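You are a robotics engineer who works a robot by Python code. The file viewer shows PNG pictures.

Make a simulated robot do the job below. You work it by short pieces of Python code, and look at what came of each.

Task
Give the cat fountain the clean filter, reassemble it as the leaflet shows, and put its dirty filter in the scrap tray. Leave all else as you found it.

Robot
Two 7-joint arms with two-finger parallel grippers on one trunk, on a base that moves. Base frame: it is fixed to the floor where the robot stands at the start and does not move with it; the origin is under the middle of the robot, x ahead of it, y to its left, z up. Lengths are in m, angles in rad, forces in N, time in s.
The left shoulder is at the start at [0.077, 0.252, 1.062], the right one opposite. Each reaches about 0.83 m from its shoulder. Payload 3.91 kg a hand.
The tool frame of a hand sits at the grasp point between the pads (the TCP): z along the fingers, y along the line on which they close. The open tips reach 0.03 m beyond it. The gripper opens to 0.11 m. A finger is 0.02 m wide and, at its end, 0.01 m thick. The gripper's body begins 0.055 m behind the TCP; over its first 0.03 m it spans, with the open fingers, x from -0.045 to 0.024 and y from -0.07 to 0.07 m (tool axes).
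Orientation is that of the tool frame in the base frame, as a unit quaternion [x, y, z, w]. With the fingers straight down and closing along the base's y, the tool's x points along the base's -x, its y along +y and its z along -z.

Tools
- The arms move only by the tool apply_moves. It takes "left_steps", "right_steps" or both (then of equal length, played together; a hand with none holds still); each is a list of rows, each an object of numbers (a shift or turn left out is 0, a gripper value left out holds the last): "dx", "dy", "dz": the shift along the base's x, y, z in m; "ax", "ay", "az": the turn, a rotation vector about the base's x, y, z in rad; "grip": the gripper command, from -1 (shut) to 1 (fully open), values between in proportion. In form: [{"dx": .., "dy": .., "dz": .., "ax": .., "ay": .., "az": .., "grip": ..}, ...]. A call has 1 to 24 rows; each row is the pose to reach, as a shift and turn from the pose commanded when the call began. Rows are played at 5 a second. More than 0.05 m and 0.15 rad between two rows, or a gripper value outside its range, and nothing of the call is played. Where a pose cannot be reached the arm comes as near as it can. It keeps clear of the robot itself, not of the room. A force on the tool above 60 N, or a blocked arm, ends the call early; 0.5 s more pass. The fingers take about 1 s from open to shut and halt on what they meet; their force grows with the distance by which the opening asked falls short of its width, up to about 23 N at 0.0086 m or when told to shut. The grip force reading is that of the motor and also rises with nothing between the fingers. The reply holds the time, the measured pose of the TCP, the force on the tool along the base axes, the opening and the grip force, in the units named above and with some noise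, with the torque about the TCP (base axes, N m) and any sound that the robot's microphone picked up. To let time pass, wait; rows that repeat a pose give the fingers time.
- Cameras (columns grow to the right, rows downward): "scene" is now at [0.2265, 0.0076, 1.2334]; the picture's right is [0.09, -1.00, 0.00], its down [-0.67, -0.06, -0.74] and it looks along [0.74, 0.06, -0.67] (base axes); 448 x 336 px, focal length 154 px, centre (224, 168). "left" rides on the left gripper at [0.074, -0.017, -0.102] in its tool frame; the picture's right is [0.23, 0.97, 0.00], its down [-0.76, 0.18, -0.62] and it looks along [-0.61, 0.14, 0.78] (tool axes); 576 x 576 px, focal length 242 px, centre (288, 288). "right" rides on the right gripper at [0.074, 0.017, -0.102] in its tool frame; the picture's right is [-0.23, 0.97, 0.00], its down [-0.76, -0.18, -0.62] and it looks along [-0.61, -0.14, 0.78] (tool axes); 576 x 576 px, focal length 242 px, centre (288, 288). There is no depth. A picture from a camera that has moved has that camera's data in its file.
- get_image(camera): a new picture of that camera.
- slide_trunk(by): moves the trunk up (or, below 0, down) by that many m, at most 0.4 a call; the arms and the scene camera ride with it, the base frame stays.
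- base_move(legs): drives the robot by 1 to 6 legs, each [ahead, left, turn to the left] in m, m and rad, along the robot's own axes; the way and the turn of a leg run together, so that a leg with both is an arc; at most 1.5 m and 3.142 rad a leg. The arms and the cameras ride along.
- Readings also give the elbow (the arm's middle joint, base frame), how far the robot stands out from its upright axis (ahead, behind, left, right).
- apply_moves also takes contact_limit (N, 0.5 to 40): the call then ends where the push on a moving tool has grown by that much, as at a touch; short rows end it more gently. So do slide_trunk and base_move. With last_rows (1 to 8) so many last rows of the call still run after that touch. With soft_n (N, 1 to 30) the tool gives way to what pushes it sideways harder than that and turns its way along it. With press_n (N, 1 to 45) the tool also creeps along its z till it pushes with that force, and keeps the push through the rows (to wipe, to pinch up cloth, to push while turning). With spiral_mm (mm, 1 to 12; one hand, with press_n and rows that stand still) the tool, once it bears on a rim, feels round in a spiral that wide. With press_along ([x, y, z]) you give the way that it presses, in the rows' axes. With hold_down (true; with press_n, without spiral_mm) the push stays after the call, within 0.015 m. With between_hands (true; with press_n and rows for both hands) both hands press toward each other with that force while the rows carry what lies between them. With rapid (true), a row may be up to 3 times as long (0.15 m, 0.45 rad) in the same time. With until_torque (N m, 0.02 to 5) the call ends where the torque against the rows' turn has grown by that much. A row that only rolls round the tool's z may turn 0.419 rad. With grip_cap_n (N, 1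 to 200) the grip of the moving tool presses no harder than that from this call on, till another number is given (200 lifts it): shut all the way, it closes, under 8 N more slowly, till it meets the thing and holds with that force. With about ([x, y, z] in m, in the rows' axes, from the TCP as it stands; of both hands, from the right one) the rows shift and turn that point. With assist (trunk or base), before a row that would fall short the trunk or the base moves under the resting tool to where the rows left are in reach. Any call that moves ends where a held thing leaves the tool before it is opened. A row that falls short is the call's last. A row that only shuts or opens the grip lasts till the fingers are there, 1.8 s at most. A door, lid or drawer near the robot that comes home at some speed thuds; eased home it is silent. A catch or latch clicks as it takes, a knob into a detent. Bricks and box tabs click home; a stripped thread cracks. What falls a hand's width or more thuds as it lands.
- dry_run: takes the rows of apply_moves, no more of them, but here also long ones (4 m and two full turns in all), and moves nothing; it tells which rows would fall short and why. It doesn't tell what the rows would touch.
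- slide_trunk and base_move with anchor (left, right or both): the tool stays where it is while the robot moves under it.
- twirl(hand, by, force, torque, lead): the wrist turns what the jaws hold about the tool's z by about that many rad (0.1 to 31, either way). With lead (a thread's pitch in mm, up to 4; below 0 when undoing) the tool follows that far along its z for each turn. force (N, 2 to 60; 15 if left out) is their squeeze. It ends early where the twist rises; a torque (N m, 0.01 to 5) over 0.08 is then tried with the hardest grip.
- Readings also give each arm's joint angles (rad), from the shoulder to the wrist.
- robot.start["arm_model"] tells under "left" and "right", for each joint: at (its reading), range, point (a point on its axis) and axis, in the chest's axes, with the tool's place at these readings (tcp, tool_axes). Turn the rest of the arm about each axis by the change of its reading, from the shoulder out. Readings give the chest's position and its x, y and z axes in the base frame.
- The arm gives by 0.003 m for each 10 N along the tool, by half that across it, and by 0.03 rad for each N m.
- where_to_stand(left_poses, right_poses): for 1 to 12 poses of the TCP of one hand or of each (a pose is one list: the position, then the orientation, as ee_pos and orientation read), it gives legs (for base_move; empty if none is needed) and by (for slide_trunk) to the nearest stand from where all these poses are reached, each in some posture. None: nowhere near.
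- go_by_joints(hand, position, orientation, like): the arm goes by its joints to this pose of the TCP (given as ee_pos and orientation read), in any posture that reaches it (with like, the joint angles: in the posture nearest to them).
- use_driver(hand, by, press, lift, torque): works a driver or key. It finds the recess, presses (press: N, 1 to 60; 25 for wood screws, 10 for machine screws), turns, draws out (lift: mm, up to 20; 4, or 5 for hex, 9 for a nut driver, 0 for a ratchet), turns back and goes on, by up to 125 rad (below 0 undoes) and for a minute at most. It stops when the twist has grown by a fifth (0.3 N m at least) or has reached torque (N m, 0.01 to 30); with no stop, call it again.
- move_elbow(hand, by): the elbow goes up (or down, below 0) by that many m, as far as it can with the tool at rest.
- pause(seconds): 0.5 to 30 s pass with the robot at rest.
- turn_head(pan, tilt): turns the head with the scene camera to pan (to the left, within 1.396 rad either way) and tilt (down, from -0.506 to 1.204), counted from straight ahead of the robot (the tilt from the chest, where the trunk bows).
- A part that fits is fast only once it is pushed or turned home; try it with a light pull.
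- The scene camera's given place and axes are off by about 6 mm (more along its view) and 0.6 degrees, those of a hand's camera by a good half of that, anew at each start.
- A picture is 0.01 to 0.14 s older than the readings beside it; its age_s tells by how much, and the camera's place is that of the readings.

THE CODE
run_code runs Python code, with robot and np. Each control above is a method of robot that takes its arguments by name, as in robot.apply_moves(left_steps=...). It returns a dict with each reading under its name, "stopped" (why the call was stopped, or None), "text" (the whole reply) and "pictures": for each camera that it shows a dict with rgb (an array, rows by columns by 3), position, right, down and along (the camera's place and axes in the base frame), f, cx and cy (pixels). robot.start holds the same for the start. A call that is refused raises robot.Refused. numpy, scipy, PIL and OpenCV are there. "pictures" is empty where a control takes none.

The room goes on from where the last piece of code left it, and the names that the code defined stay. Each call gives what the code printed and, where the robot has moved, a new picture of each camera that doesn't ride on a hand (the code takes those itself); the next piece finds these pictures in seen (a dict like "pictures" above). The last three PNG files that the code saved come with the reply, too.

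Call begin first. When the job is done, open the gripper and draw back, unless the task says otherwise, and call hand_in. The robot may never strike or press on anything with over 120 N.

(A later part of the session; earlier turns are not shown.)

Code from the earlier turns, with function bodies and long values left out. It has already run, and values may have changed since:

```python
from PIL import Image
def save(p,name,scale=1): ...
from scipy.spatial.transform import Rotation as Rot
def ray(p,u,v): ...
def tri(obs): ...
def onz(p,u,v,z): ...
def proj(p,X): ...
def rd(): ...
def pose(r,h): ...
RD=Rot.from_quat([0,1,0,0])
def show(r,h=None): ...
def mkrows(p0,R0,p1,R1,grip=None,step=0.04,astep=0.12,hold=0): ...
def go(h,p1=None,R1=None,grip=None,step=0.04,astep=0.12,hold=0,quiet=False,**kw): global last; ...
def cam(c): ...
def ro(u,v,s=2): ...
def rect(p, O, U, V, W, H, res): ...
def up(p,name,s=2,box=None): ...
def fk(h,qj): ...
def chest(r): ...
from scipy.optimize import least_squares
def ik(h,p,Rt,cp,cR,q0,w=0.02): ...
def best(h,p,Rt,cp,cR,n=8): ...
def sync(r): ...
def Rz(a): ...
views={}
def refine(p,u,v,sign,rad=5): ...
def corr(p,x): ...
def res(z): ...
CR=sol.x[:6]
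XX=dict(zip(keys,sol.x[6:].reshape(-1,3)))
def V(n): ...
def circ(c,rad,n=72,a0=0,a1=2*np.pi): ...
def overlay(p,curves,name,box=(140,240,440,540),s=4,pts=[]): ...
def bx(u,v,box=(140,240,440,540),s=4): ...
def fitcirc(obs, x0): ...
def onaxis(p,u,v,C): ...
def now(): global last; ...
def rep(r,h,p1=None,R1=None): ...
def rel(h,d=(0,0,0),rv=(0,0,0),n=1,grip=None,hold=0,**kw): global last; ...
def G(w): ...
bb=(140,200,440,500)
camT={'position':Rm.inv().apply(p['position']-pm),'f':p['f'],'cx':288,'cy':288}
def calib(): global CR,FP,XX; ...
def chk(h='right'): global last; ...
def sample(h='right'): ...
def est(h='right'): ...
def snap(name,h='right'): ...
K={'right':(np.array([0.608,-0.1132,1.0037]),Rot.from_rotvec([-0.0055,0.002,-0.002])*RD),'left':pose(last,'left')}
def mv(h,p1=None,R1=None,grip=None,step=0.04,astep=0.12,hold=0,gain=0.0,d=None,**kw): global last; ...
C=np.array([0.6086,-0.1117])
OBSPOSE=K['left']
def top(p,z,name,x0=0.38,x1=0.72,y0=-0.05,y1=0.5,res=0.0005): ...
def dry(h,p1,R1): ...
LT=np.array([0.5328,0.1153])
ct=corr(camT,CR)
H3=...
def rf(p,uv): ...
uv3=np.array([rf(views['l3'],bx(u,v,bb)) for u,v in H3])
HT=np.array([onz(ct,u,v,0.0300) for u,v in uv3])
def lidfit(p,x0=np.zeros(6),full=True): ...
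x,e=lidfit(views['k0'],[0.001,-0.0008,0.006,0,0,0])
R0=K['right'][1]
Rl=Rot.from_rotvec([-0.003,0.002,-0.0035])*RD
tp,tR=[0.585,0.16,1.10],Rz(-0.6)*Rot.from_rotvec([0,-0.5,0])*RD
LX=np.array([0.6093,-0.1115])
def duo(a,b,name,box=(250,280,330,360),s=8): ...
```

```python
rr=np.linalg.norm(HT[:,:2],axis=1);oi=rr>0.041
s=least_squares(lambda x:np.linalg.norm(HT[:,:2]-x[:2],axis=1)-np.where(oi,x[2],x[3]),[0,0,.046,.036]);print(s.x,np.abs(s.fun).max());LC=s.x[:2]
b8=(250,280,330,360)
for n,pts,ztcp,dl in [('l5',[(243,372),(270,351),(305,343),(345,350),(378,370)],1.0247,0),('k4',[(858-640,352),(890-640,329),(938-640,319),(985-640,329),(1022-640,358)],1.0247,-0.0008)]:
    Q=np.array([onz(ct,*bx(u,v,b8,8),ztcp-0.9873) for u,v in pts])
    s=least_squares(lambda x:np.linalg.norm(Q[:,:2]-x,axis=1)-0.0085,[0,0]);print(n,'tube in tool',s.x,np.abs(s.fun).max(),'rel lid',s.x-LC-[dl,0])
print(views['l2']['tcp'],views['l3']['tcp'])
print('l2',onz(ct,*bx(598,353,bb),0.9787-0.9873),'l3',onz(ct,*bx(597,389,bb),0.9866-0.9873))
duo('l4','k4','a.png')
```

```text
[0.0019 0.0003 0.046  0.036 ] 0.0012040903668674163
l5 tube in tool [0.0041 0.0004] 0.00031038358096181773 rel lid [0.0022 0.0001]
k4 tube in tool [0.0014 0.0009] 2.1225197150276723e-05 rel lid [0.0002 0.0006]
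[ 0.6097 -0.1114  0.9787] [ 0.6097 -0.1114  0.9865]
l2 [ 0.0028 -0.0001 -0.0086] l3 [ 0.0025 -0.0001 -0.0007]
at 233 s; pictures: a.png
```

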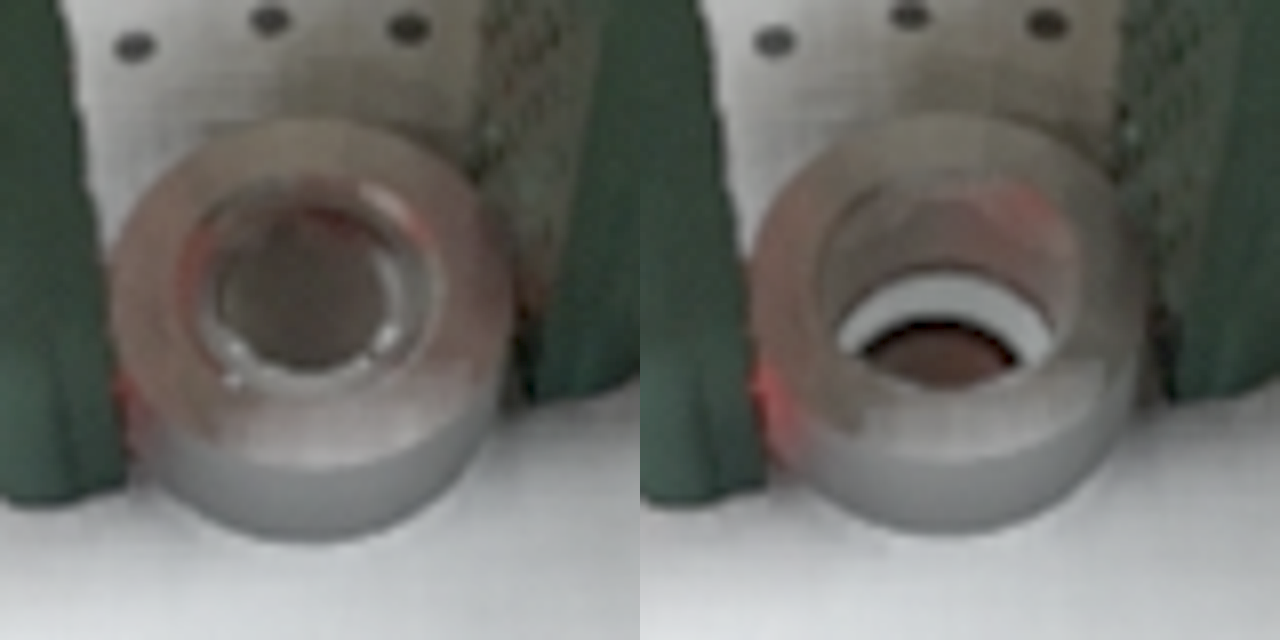

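```python
mv('right',d=(0.0006,0.0004,0),hold=1)
kk=K['right']
r=mv('right',d=(0,0,-0.018),step=0.001,hold=2,contact_limit=2.2)
p=snap('k5');duo('l4','k5','a.png');print(lidfit(p))
```

```text
right est [ 0.6098 -0.1124  1.0246] err [ 0.2 -1.1 -0.3] [-0.001  0.001 -0.002] F [-0.1, -0.1, -2.1] M [0.0, -0.01, -0.01] w 0.0293 ff 23.3 stopped None
right est [ 0.6101 -0.1109  1.0203] err [ 0.5  0.4 13.4] [-0.     0.001 -0.002] F [0.3, 0.0, -1.3] M [0.01, -0.02, -0.02] w 0.0293 ff 22.6 stopped stopped in row 7 (right hand): the force on the tool changed by as much as was asked; the commanded pose now lies on the row's line, as far along as the tool got
    > stopped in row 7 (right hand): the force on the tool changed by as much as was asked; the commanded pose now lies on the row's line, as far along as the tool got
(array([-0.0008,  0.    ,  0.0003, -0.0011, -0.0013,  0.0036]), np.float64(0.042838275801756254))
at 235 s; pictures: scene, a.png
```

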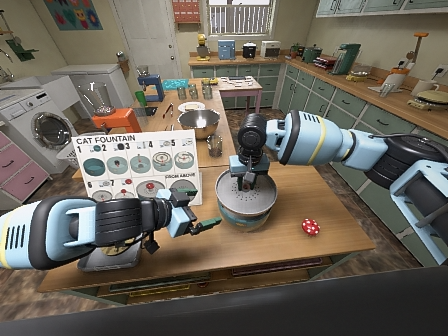

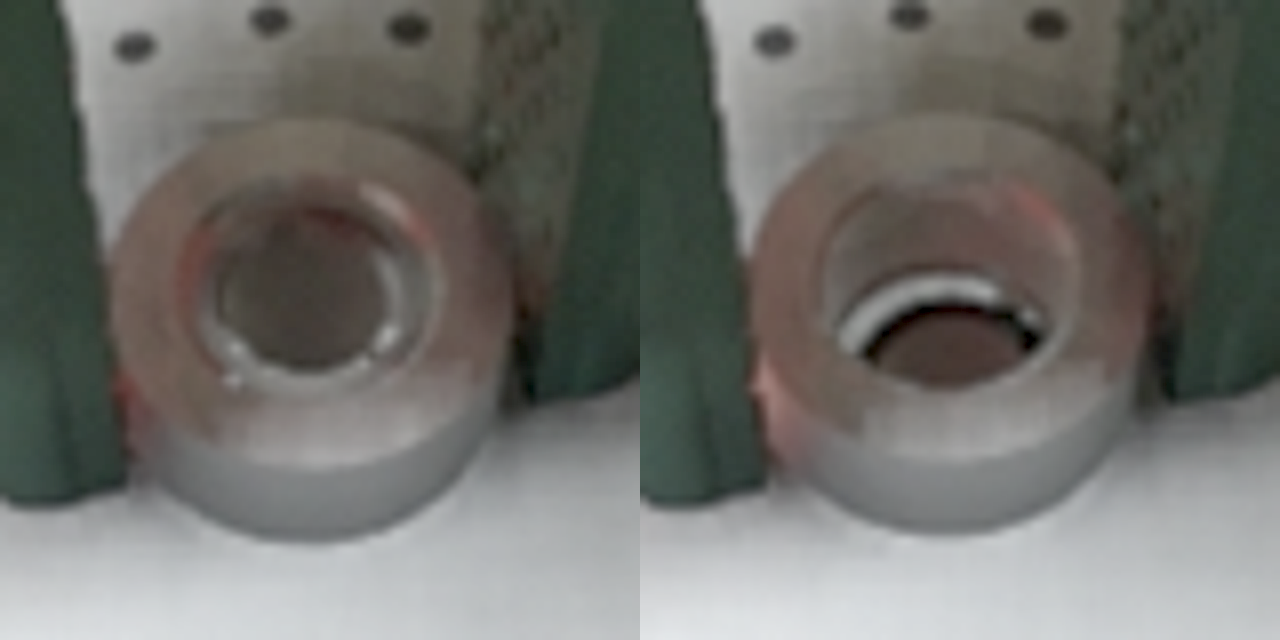

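```python
pts=[(866-640,350),(895-640,320),(955-640,305),(1005-640,316),(1042-640,342)]
Q=np.array([onz(ct,*bx(u,v,b8,8),1.0203-0.9873) for u,v in pts])
s=least_squares(lambda x:np.linalg.norm(Q[:,:2]-x,axis=1)-0.0085,[0,0]);print('tube in tool',s.x,np.abs(s.fun).max(),'rel lid',s.x-LC-[-0.0008,0])
lc=LC+[-0.0008,0]
q=dict(ct);q['rgb']=(255*(views['k5']['rgb']/255.)**0.6).astype(np.uint8)
overlay(q,[circ([*lc,0.0303-0.011],0.015,50),circ([*lc,0.0303-0.011],0.0098,40),circ([*lc,0.033],0.0098,40),circ([*s.x,0.033],0.0085,40)],'a.png',box=b8,s=12)
up(snap('o25','left'),'b.png',6,(200,290,400,490))
```

```text
tube in tool [ 0.003  -0.0003] 0.00012704314494382286 rel lid [ 0.0019 -0.0006]
at 235 s; pictures: a.png, b.png
```

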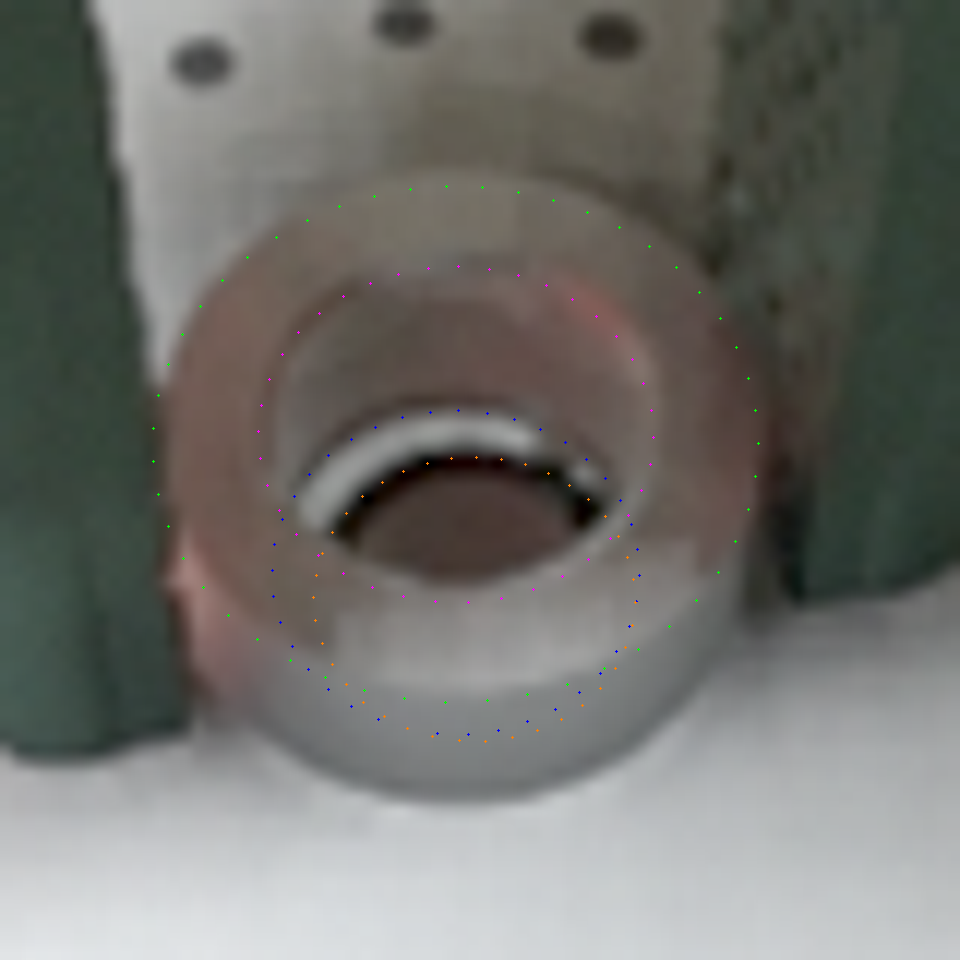

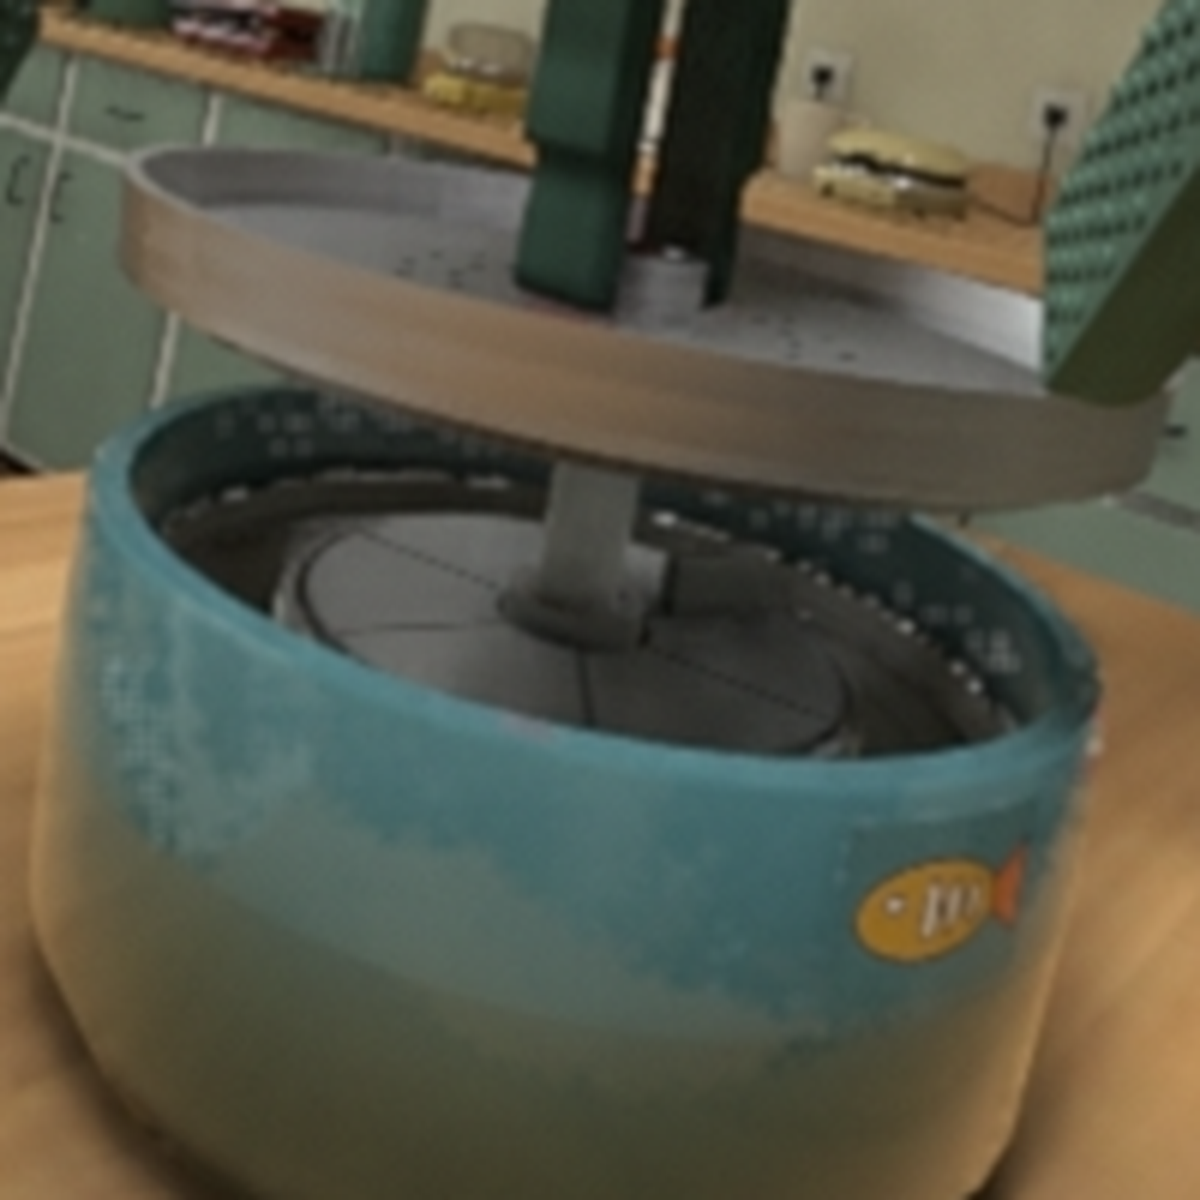

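```python
mv('right',d=(0,0,0.001),hold=1)
mv('right',d=(-0.002,-0.0004,0),hold=2)
def tubeoff(n):
    q=dict(ct);q['rgb']=(255*(views[n]['rgb']/255.)**0.6).astype(np.uint8);return q
snap('k6')
r=mv('right',d=(0,0,-0.014),step=0.001,hold=2,contact_limit=2.2)
p=snap('k7');duo('k6','k7','a.png');print(lidfit(p))
```

```text
right est [ 0.6103 -0.1111  1.0217] err [ 0.2 -0.2  0.4] [ 0.    -0.001  0.   ] F [-0.8, 0.6, -2.0] M [0.0, -0.01, -0.01] w 0.0293 ff 22.2 stopped None
right est [ 0.6089 -0.1117  1.021 ] err [ 0.8 -0.4 -0.3] [-0.    -0.001  0.   ] F [-0.3, 0.1, -1.3] M [0.0, -0.01, 0.0] w 0.0293 ff 23.1 stopped None
    > right_mean force: [-0.66, 0.02, -1.11]
right est [ 0.6079 -0.1112  1.0077] err [-0.1  0.2  0.4] [ 0.    -0.002  0.01 ] F [0.4, -0.3, -1.8] M [0.0, -0.01, 0.0] w 0.0293 ff 23.1 stopped None
    > right_mean force: [0.43, 0.01, -1.35]
(array([-0.0008,  0.    ,  0.0003, -0.0012, -0.0012,  0.0035]), np.float64(0.03368401241948504))
at 240 s; pictures: scene, a.png
```

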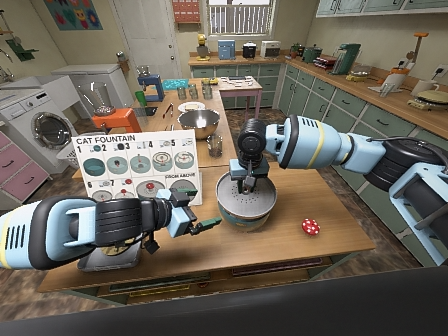

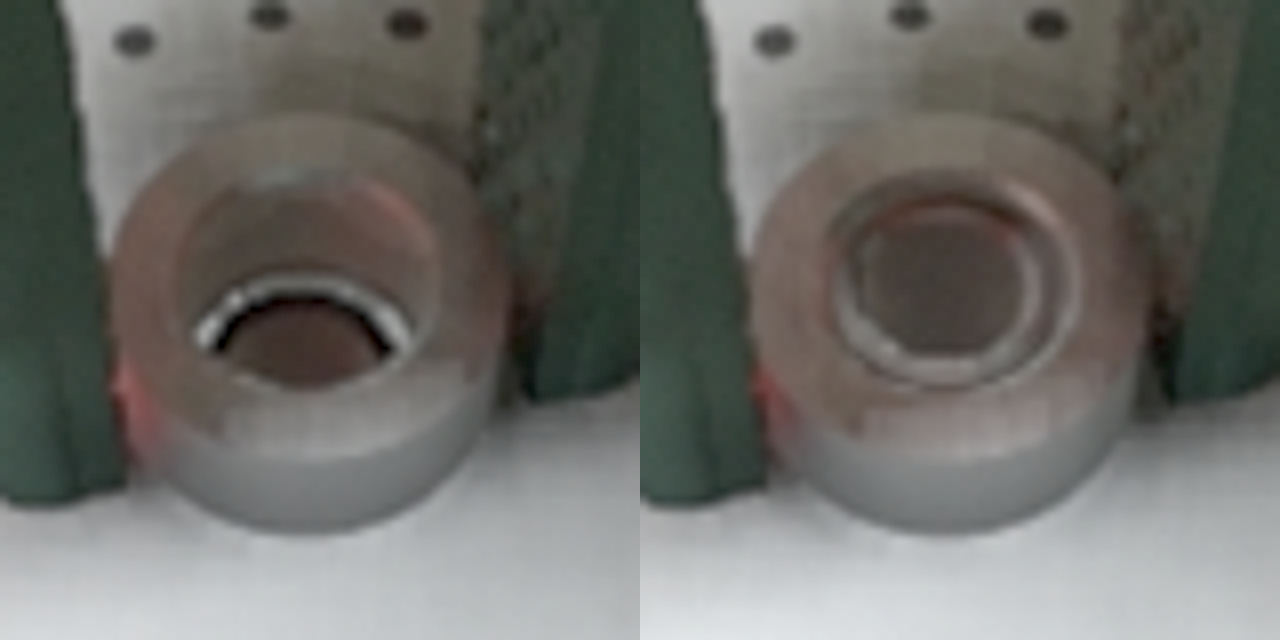

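```python
mv('right',d=(0.0003,0.0004,0),hold=1)
r=mv('right',d=(0,0,-0.018),step=0.002,hold=2,contact_limit=2.5)
if not r['stopped']:
    r=mv('right',d=(0,0,-0.015),step=0.001,hold=2,contact_limit=2.8)
p=snap('k8');duo('l2','k8','a.png',box=(250,265,330,360));print(lidfit(p))
up(snap('o26','left'),'b.png',4,(140,200,440,500))
```

```text
right est [ 0.6083 -0.1119  1.0071] err [-0.1 -1.  -0.2] [-0.001 -0.002  0.01 ] F [0.7, 0.5, -1.4] M [0.0, 0.02, 0.01] w 0.0293 ff 22.8 stopped None
right est [ 0.6076 -0.1118  1.0046] err [-0.8 -0.9 15.3] [-0.001 -0.001  0.01 ] F [0.8, 0.7, -1.9] M [-0.03, -0.02, 0.01] w 0.0293 ff 22.5 stopped stopped in row 4 (right hand): the force on the tool changed by as much as was asked; the commanded pose now lies on the row's line, as far along as the tool got
    > stopped in row 4 (right hand): the force on the tool changed by as much as was asked; the commanded pose now lies on the row's line, as far along as the tool got
(array([-0.0008,  0.    ,  0.0003, -0.0015, -0.0011,  0.0033]), np.float64(0.040162229655749115))
at 242 s; pictures: scene, a.png, b.png
```

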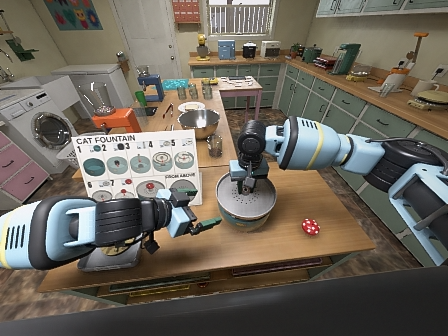

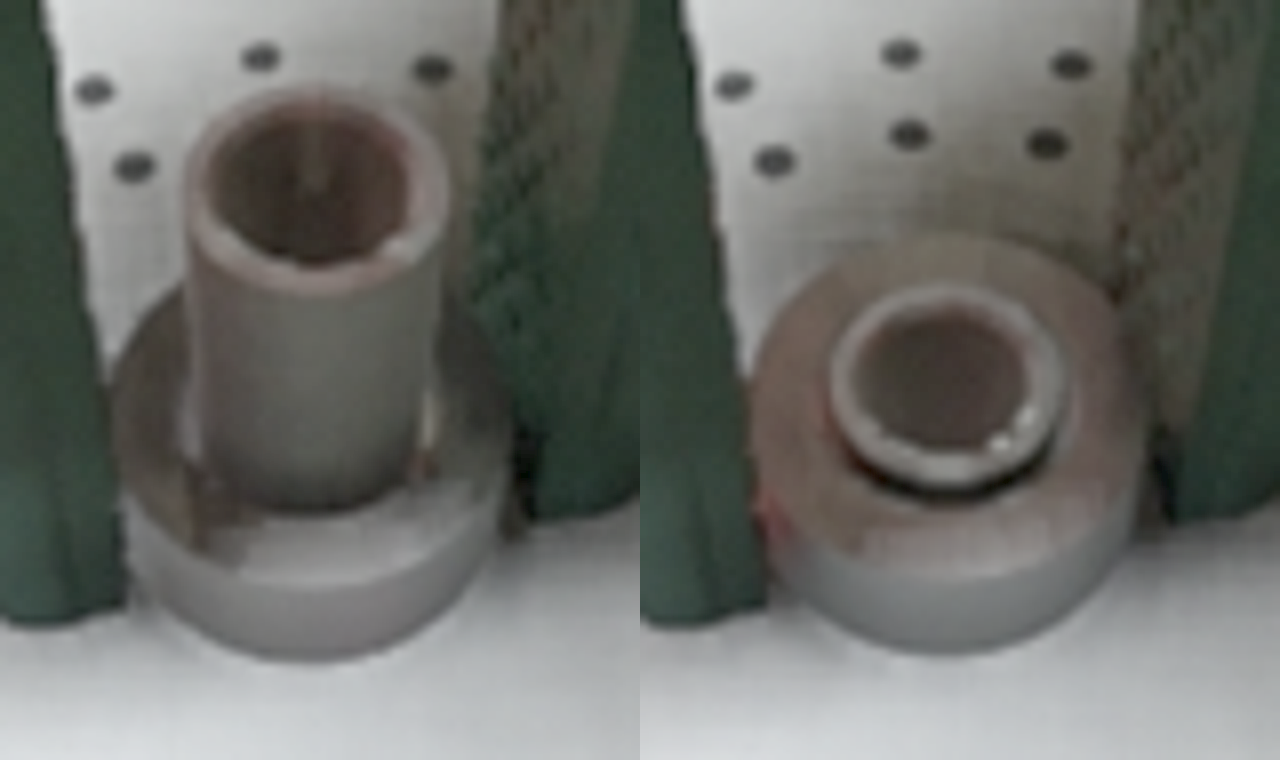

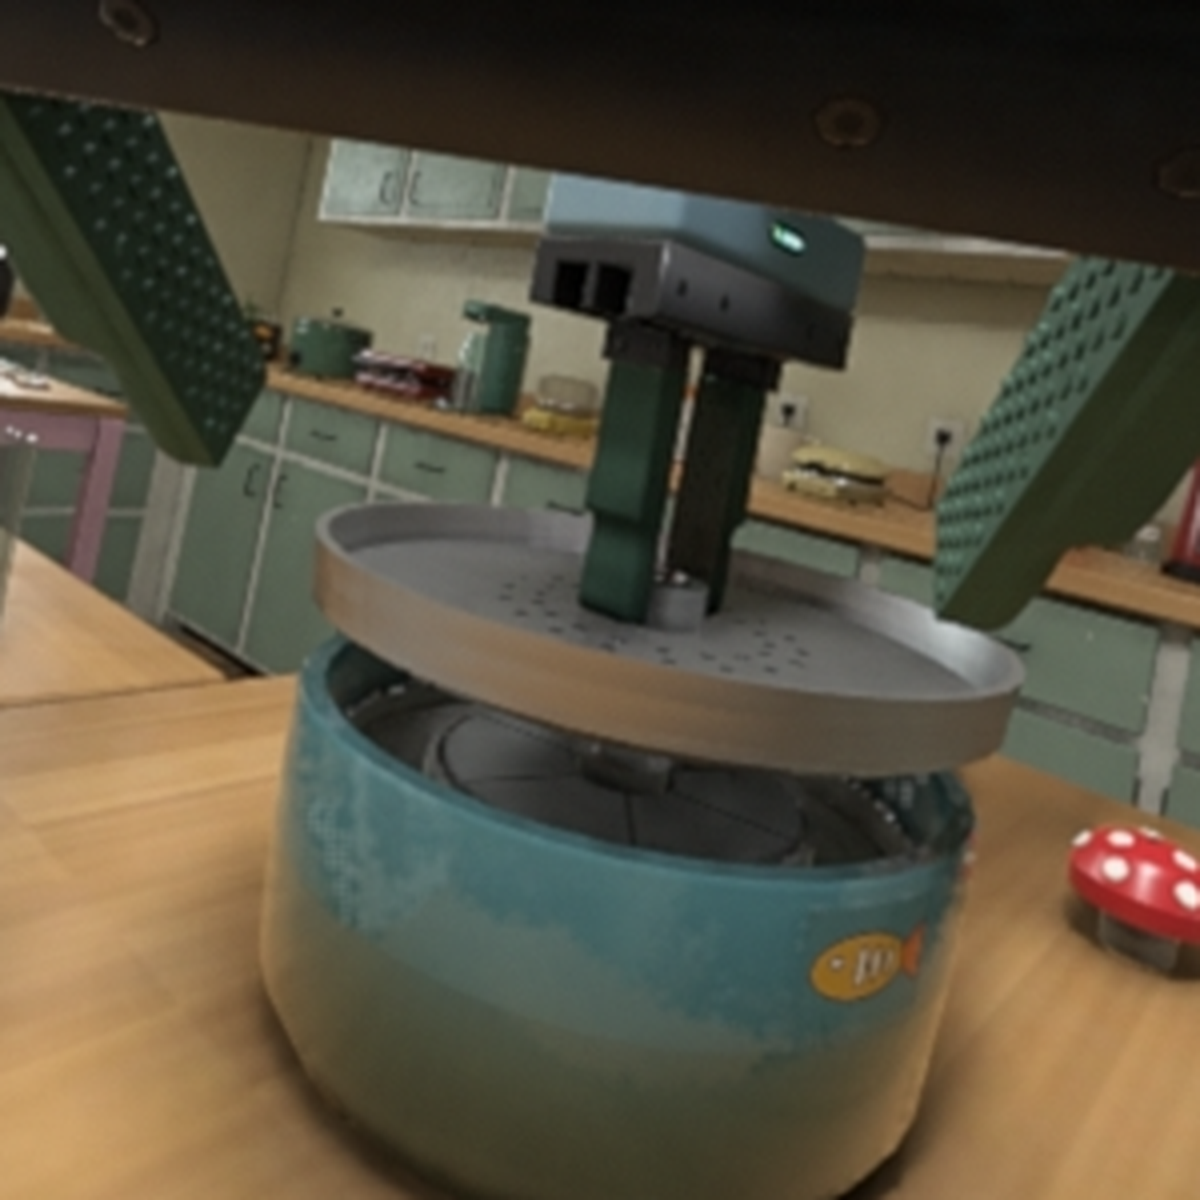

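```python
r=robot.pause(seconds=1.0);last=r;rep(r,'right')
mv('right',d=(0.0005,0.0006,0),hold=5)
r=mv('right',d=(0,0,-0.015),step=0.001,hold=4,contact_limit=3.5)
p=snap('k9');duo('l3','k9','a.png',box=(250,265,330,360));print(lidfit(p))
```

```text
right pos [ 0.6079 -0.1122  1.0049]  F [2.6, -0.6, 0.3] M [-0.01, -0.09, -0.02] w 0.0293 ff 22.6 stopped None
    > left_mean force: [0.04, 0.22, -0.05]
    > right_mean force: [1.77, -0.52, -0.55]
right est [ 0.608  -0.1108  1.0038] err [-0.1  0.4 -0.8] [-0.001 -0.002 -0.001] F [1.0, -2.1, -1.6] M [-0.04, -0.03, -0.02] w 0.0293 ff 22.6 stopped None
    > right_mean force: [0.79, -1.26, -1.92]
right est [ 0.6091 -0.1104  0.9884] err [ 1.   0.8 -1.2] [ 0.    -0.    -0.001] F [0.4, 0.0, -1.3] M [0.01, -0.01, -0.01] w 0.0293 ff 23.2 stopped None
    > right_mean force: [-0.02, -0.01, -1.74]
(array([-0.0008,  0.    ,  0.0003, -0.0017, -0.0011,  0.0033]), np.float64(0.031280482422317846))
at 248 s; pictures: scene, a.png
```

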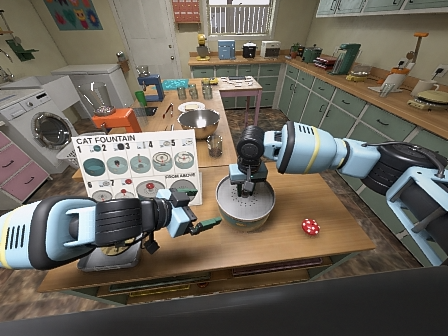

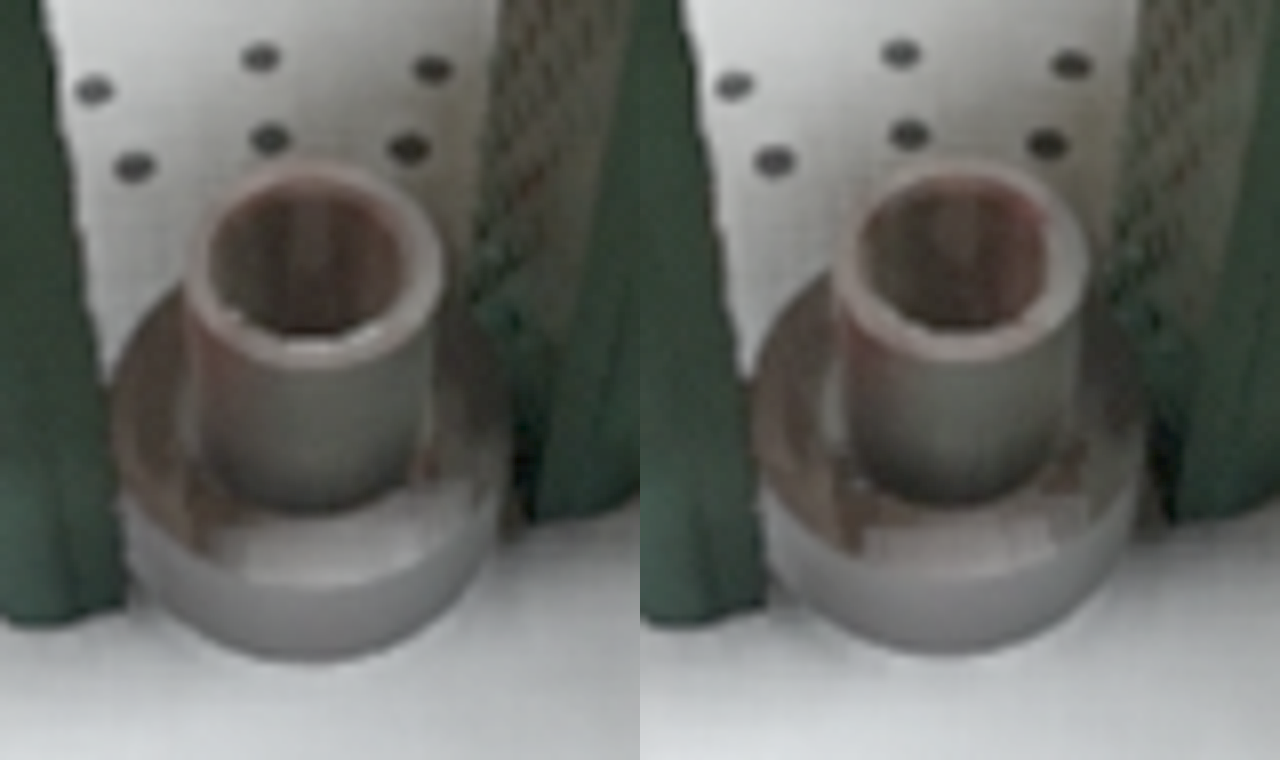

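```python
mv('right',d=(0.0,-0.0005,0),hold=2)
r=mv('right',d=(0,0,-0.014),step=0.0008,hold=3,contact_limit=3.5)
r=robot.pause(seconds=1.0);last=r;rep(r,'right')
p=snap('k10');duo('l2','k10','a.png',box=(250,265,330,360));print(lidfit(p))
up(snap('o27','left'),'b.png',4,(140,200,440,500))
```

```text
right est [ 0.6091 -0.1104  0.9884] err [ 1.   1.3 -1.2] [ 0.    -0.    -0.001] F [-1.0, 0.5, -1.1] M [-0.03, -0.01, 0.0] w 0.0293 ff 23.0 stopped None
    > right_mean force: [0.12, -0.12, -1.73]
right est [ 0.6093 -0.1112  0.9788] err [1.3 0.6 3.2] [ 0.    -0.    -0.002] F [0.3, 0.7, 0.3] M [0.02, 0.01, 0.0] w 0.0293 ff 23.0 stopped stopped in row 16 (right hand): the force on the tool changed by as much as was asked; the commanded pose now lies on the row's line, as far along as the tool got
    > stopped in row 16 (right hand): the force on the tool changed by as much as was asked; the commanded pose now lies on the row's line, as far along as the tool got
right pos [ 0.6091 -0.1103  0.9782]  F [-0.4, 0.4, -0.2] M [-0.02, -0.01, 0.0] w 0.0293 ff 22.7 stopped None
    > left_mean force: [0.06, -0.13, 0.08]
    > right_mean force: [-0.06, 0.14, 0.25]
(array([-0.0007, -0.    ,  0.0003,  0.0003,  0.0008,  0.0031]), np.float64(0.03740355314522503))
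at 253 s; pictures: scene, a.png, b.png
```

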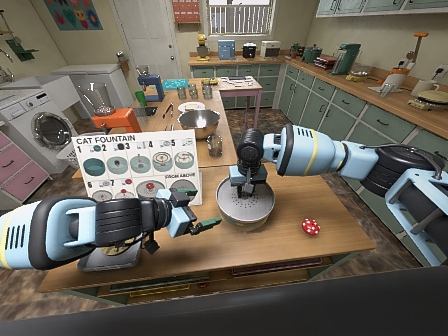

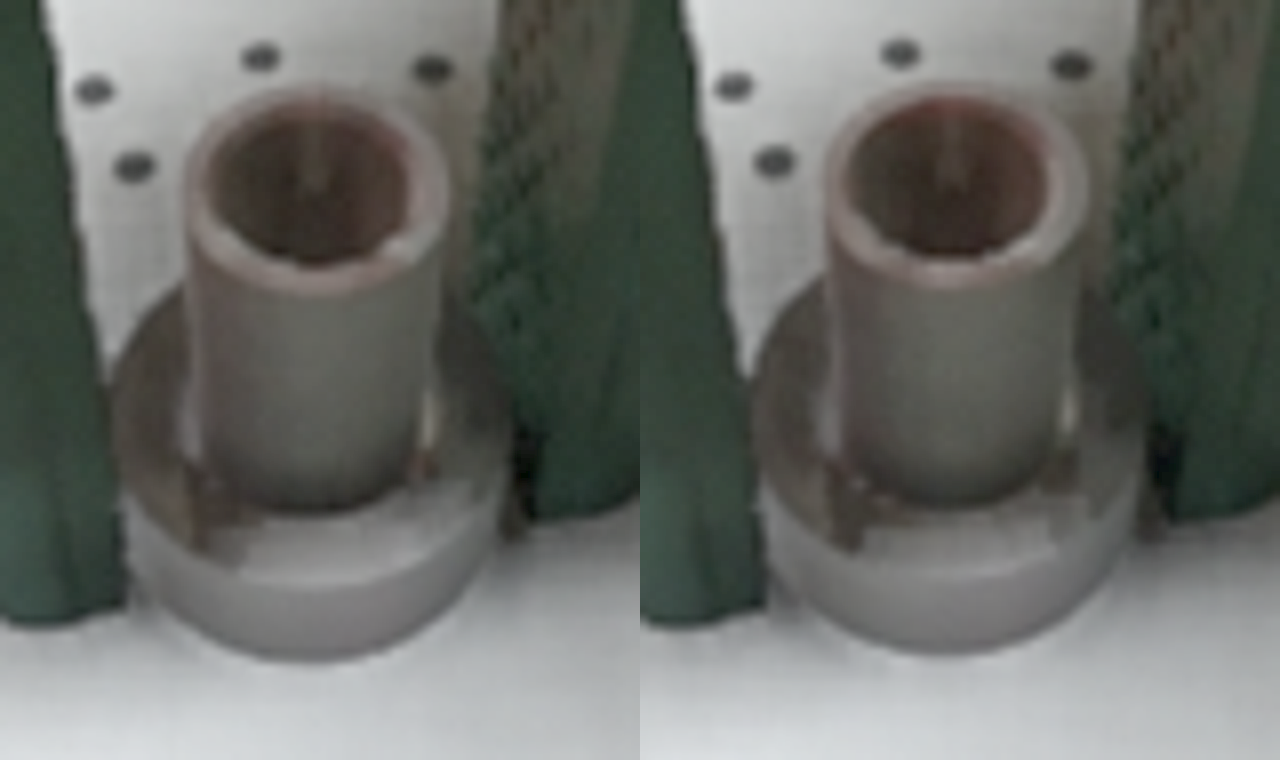

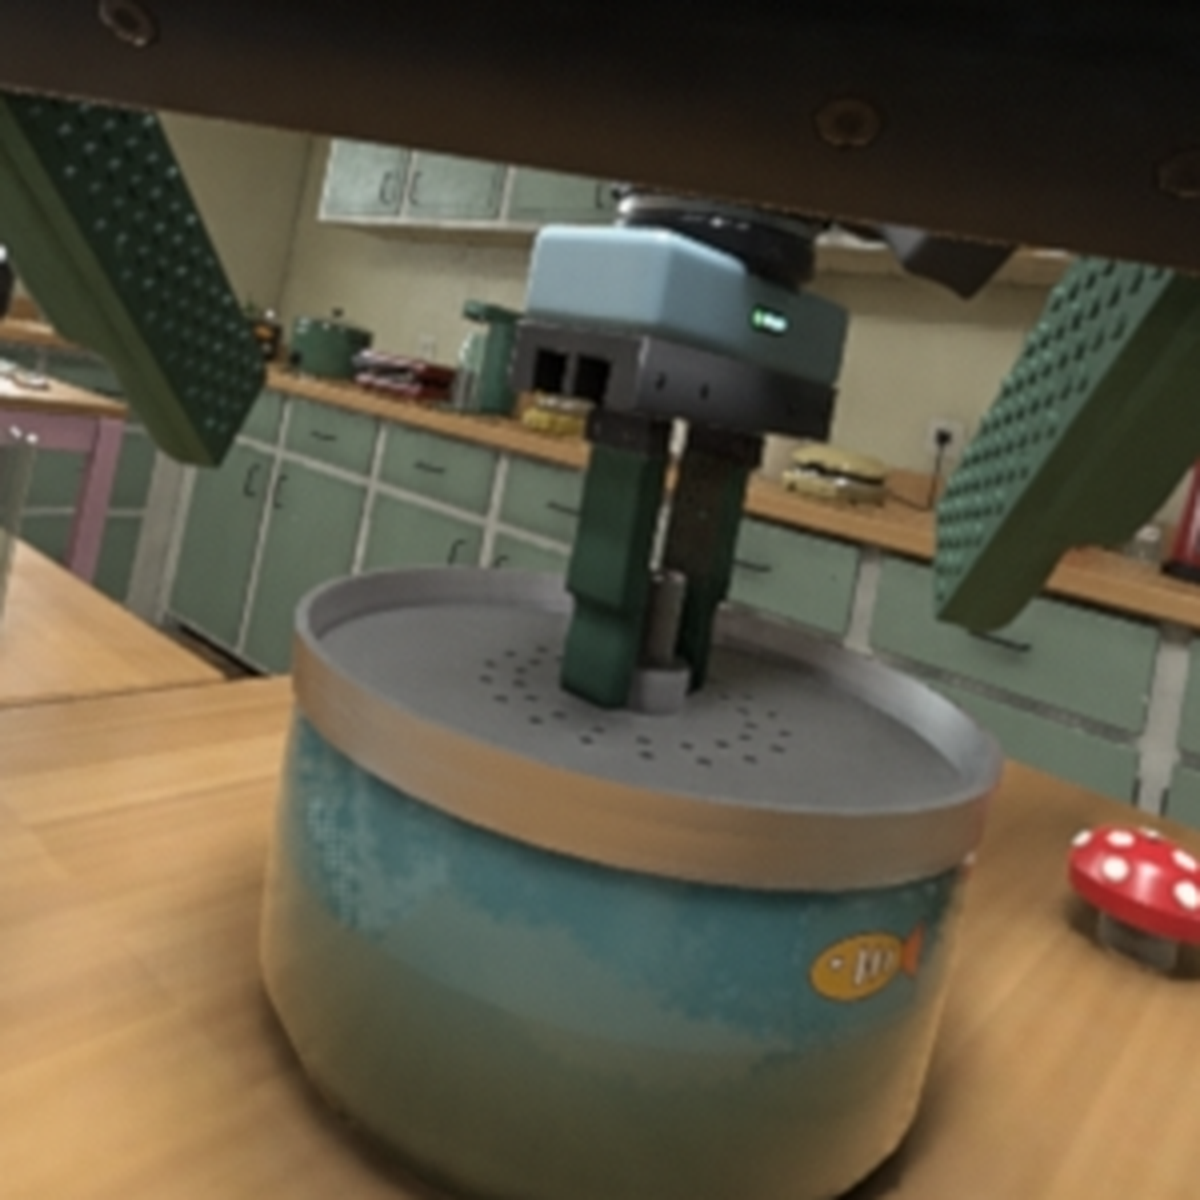

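```python
mv('right',d=(0,0,-0.0015),hold=4)
mv('right',d=(0,0,0.0015),hold=2)
mv('right',grip=G(0.05),hold=3)
snap('k11')
mv('right',d=(0,0,0.03),step=0.01,gain=0.3)
mv('right',[*C,1.05],RD,grip=G(0.085),hold=2,gain=0.4)
up(snap('k12'),'b.png',4,(140,220,440,520))
MP=np.array([0.4988,-0.3298])
mv('right',[*MP,1.05],RD,gain=0.3)
mv('right',[*MP,0.95],RD,step=0.03,hold=1,gain=0.3)
mv('right',[*MP,0.9],RD,step=0.012,hold=2,gain=0.3,contact_limit=3)
up(snap('n0'),'a.png',4,(140,200,440,500))
MD=[(573,434),(503,306),(672,318),(668,534),(466,517)]
M3=[(582,436),(511,310),(680,319),(676,533),(476,518)]
# marks of the mushroom in the tool frame at the first hold
zs=[views['m3']['tcp'][2]-0.0007-XX[k][2] for k in 'ABCDG']
uvM=np.array([refine(views['m4'],*bx(u,v,bb),1,10) for u,v in M3])
MT=np.array([onz(ct,u,v,z) for (u,v),z in zip(uvM,zs)]);print(MT)
def mushfit(p,x0=(0,0,0)):
    x=np.array(x0,float)
    for it in range(3):
        uv=np.array([refine(p,*a,1,10) for a in proj(ct,MT+x)])
        s=least_squares(lambda x:(proj(ct,MT+x)-uv).ravel(),x,x_scale=0.001,loss='cauchy',f_scale=0.4);x=s.x
    return x,np.round(s.fun,1)
for n in ['m3','m5','m6']: print(n,*mushfit(views[n]))
print(*mushfit(views['n0'],(0,0,0.004)))
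```

```text
right est [ 0.6093 -0.1112  0.9788] err [-0.  -0.   1.5] [ 0. -0.  0.] F [-0.3, -0.3, 2.5] M [0.03, 0.03, 0.02] w 0.0293 ff 22.7 stopped None
    > right_mean force: [-0.35, -0.25, 2.59]
right est [ 0.6093 -0.1112  0.9788] err [-0. -0. -0.] [ 0.  0. -0.] F [0.0, 0.1, 0.1] M [-0.05, -0.01, -0.05] w 0.0293 ff 23.2 stopped None
    > right_mean force: [0.24, 0.2, 0.11]
right est [ 0.6093 -0.1112  0.9789] err [ 0.  -0.1  0.1] [ 0. -0. -0.] F [-0.7, 0.6, 0.4] M [0.02, 0.0, 0.03] w 0.0507 ff 0.0 stopped None
    > right_mean force: [-0.31, 0.22, 0.02]
right est [ 0.6096 -0.1102  1.0093] err [0.2 1.  0.5] [ 0.001 -0.001 -0.   ] F [0.1, -0.4, -0.2] M [-0.01, -0.01, -0.01] w 0.0507 ff 0.2 stopped None
right est [ 0.6067 -0.1112  1.0524] err [-1.9  0.5  2.4] [0.005 0.    0.003] F [-0.7, -0.4, -0.2] M [-0.01, 0.01, 0.04] w 0.0853 ff 0.1 stopped None
    > right_mean force: [-0.45, 0.13, 0.54]
right est [ 0.4973 -0.3322  1.051 ] err [-1.5 -2.4  1. ] [ 0.006 -0.001  0.002] F [0.8, -0.4, -1.1] M [0.03, -0.04, -0.01] w 0.0853 ff 0.0 stopped None
right est [ 0.4988 -0.3283  0.9484] err [ 0.   1.5 -1.6] [0.005 0.002 0.002] F [0.4, -0.1, 0.3] M [-0.02, 0.02, 0.03] w 0.0853 ff 0.1 stopped None
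right est [ 0.4982 -0.3297  0.9003] err [-0.6  0.1  0.3] [ 0.     0.002 -0.003] F [-0.1, 0.2, -0.3] M [0.01, -0.02, 0.0] w 0.0853 ff 0.1 stopped None
    > right_mean force: [-0.18, -0.21, -0.07]
[[ 0.0146  0.0044 -0.0034]
 [-0.0171  0.0102 -0.0053]
 [-0.0111 -0.0193 -0.0048]
 [ 0.0245 -0.0047  0.001 ]
 [ 0.0166  0.0182  0.0024]]
m3 [-0.0002 -0.      0.0003] [-0.  -0.4 -6.8  1.3 -9.  -6.5  0.1 -0.  -0.   0.2]
m5 [ 0.0006  0.0003 -0.0013] [ -0.2  -5.2  -2.8  -3.9  -3.1 -11.9   0.    0.2   0.3  -0.1]
m6 [ 0.0008  0.0003 -0.0015] [ -0.2  -5.3  -2.7  -3.8  -2.9 -11.9   0.1   0.3   0.3  -0.1]
[0.0001 0.0008 0.0023] [ -0.2  -5.1  -3.   -3.6  -3.1 -12.3   0.    0.4   0.3  -0.1]
at 264 s; pictures: scene, b.png, a.png
```

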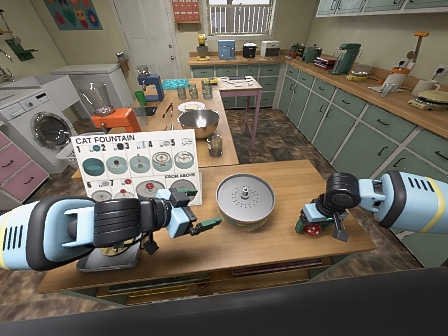

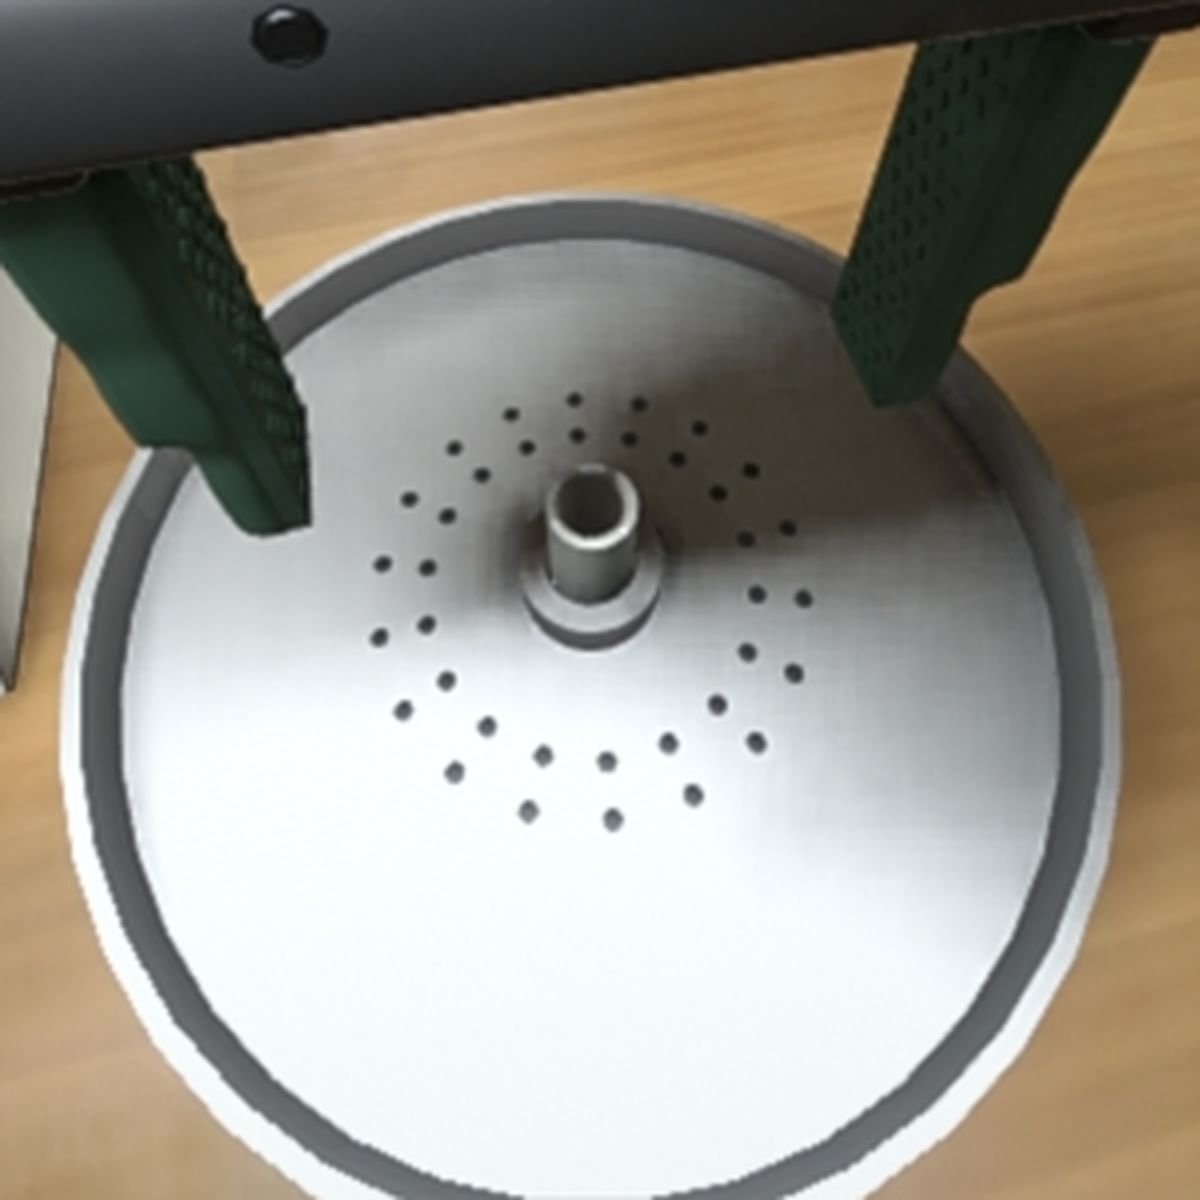

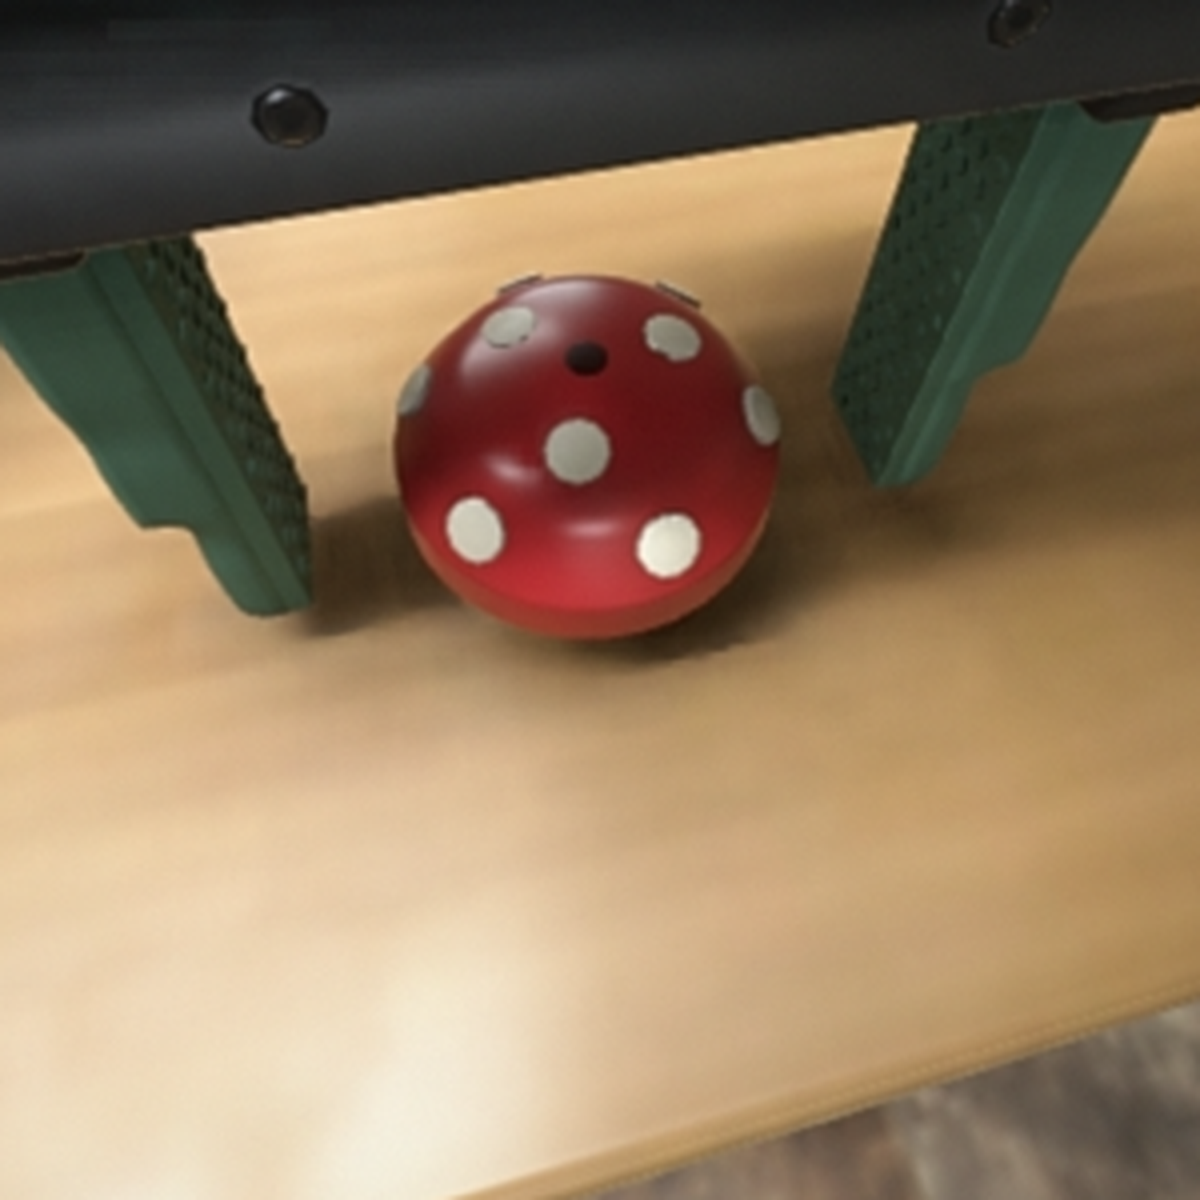

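```python
from scipy import ndimage as ndi
def dot(p,u,v):
    rgb=p['rgb'].astype(float);ratio=(rgb[...,1]+3)/(rgb[...,0]+3)
    lab,n=ndi.label(ratio>0.72);l=lab[int(v),int(u)]
    if l==0: return np.array([np.nan,np.nan])
    yy,xx=np.nonzero(lab==l)
    if len(yy)>450: return np.array([np.nan,np.nan])
    return np.array([xx.mean()+.5,yy.mean()+.5])
uvM=np.array([dot(views['m5'],*bx(u,v,bb)) for u,v in M3]);print(uvM,[bx(u,v,bb) for u,v in M3])
MT=np.array([onz(ct,u,v,z) for (u,v),z in zip(uvM,zs)]);print(MT)
def mushfit(p,x0=(0,0,0)):
    x=np.array(x0,float);ok0=np.isfinite(MT[:,0])
    uv=np.array([dot(p,*a) for a in proj(ct,MT[ok0]+x)]);ok=np.isfinite(uv[:,0]);M=MT[ok0][ok]
    s=least_squares(lambda x:(proj(ct,M+x)-uv[ok]).ravel(),x,x_scale=0.001,loss='cauchy',f_scale=0.4);x=s.x
    return x,np.round(s.fun,1)
for n in ['m3','m4','m6']: print(n,*mushfit(views[n]))
x,e=mushfit(views['n0'],(0,0,0.004));print(x,e)
```

```text
[[290.5664 266.718 ]
 [     nan      nan]
 [266.2131 295.6557]
 [267.0437 242.6796]
 [316.6694 246.3361]] [(290.5, 267.0), (308.25, 298.5), (266.0, 296.25), (267.0, 242.75), (317.0, 246.5)]
[[ 0.0113  0.0039 -0.0034]
 [    nan     nan     nan]
 [-0.003  -0.0127 -0.0048]
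 [ 0.0245 -0.0047  0.001 ]
 [ 0.0164  0.0182  0.0024]]
m3 [ 0.0001  0.     -0.0002] [ 0.1  0.1 -0.1 -0.1  0.   0.  -0.  -0.1]
m4 [ 0.0001  0.     -0.0002] [ 0.1  0.2 -0.  -0.   0.   0.1 -0.  -0.3]
m6 [ 0.0001 -0.      0.    ] [ 0.   0.   0.1  0.1 -0.   0.  -0.1 -0.1]
[-0.0007  0.0005  0.004 ] [ 0.   0.1 -0.  -0.   0.  -0.  -0.  -0. ]
at 264 s; pictures: none, as the robot has not moved
```

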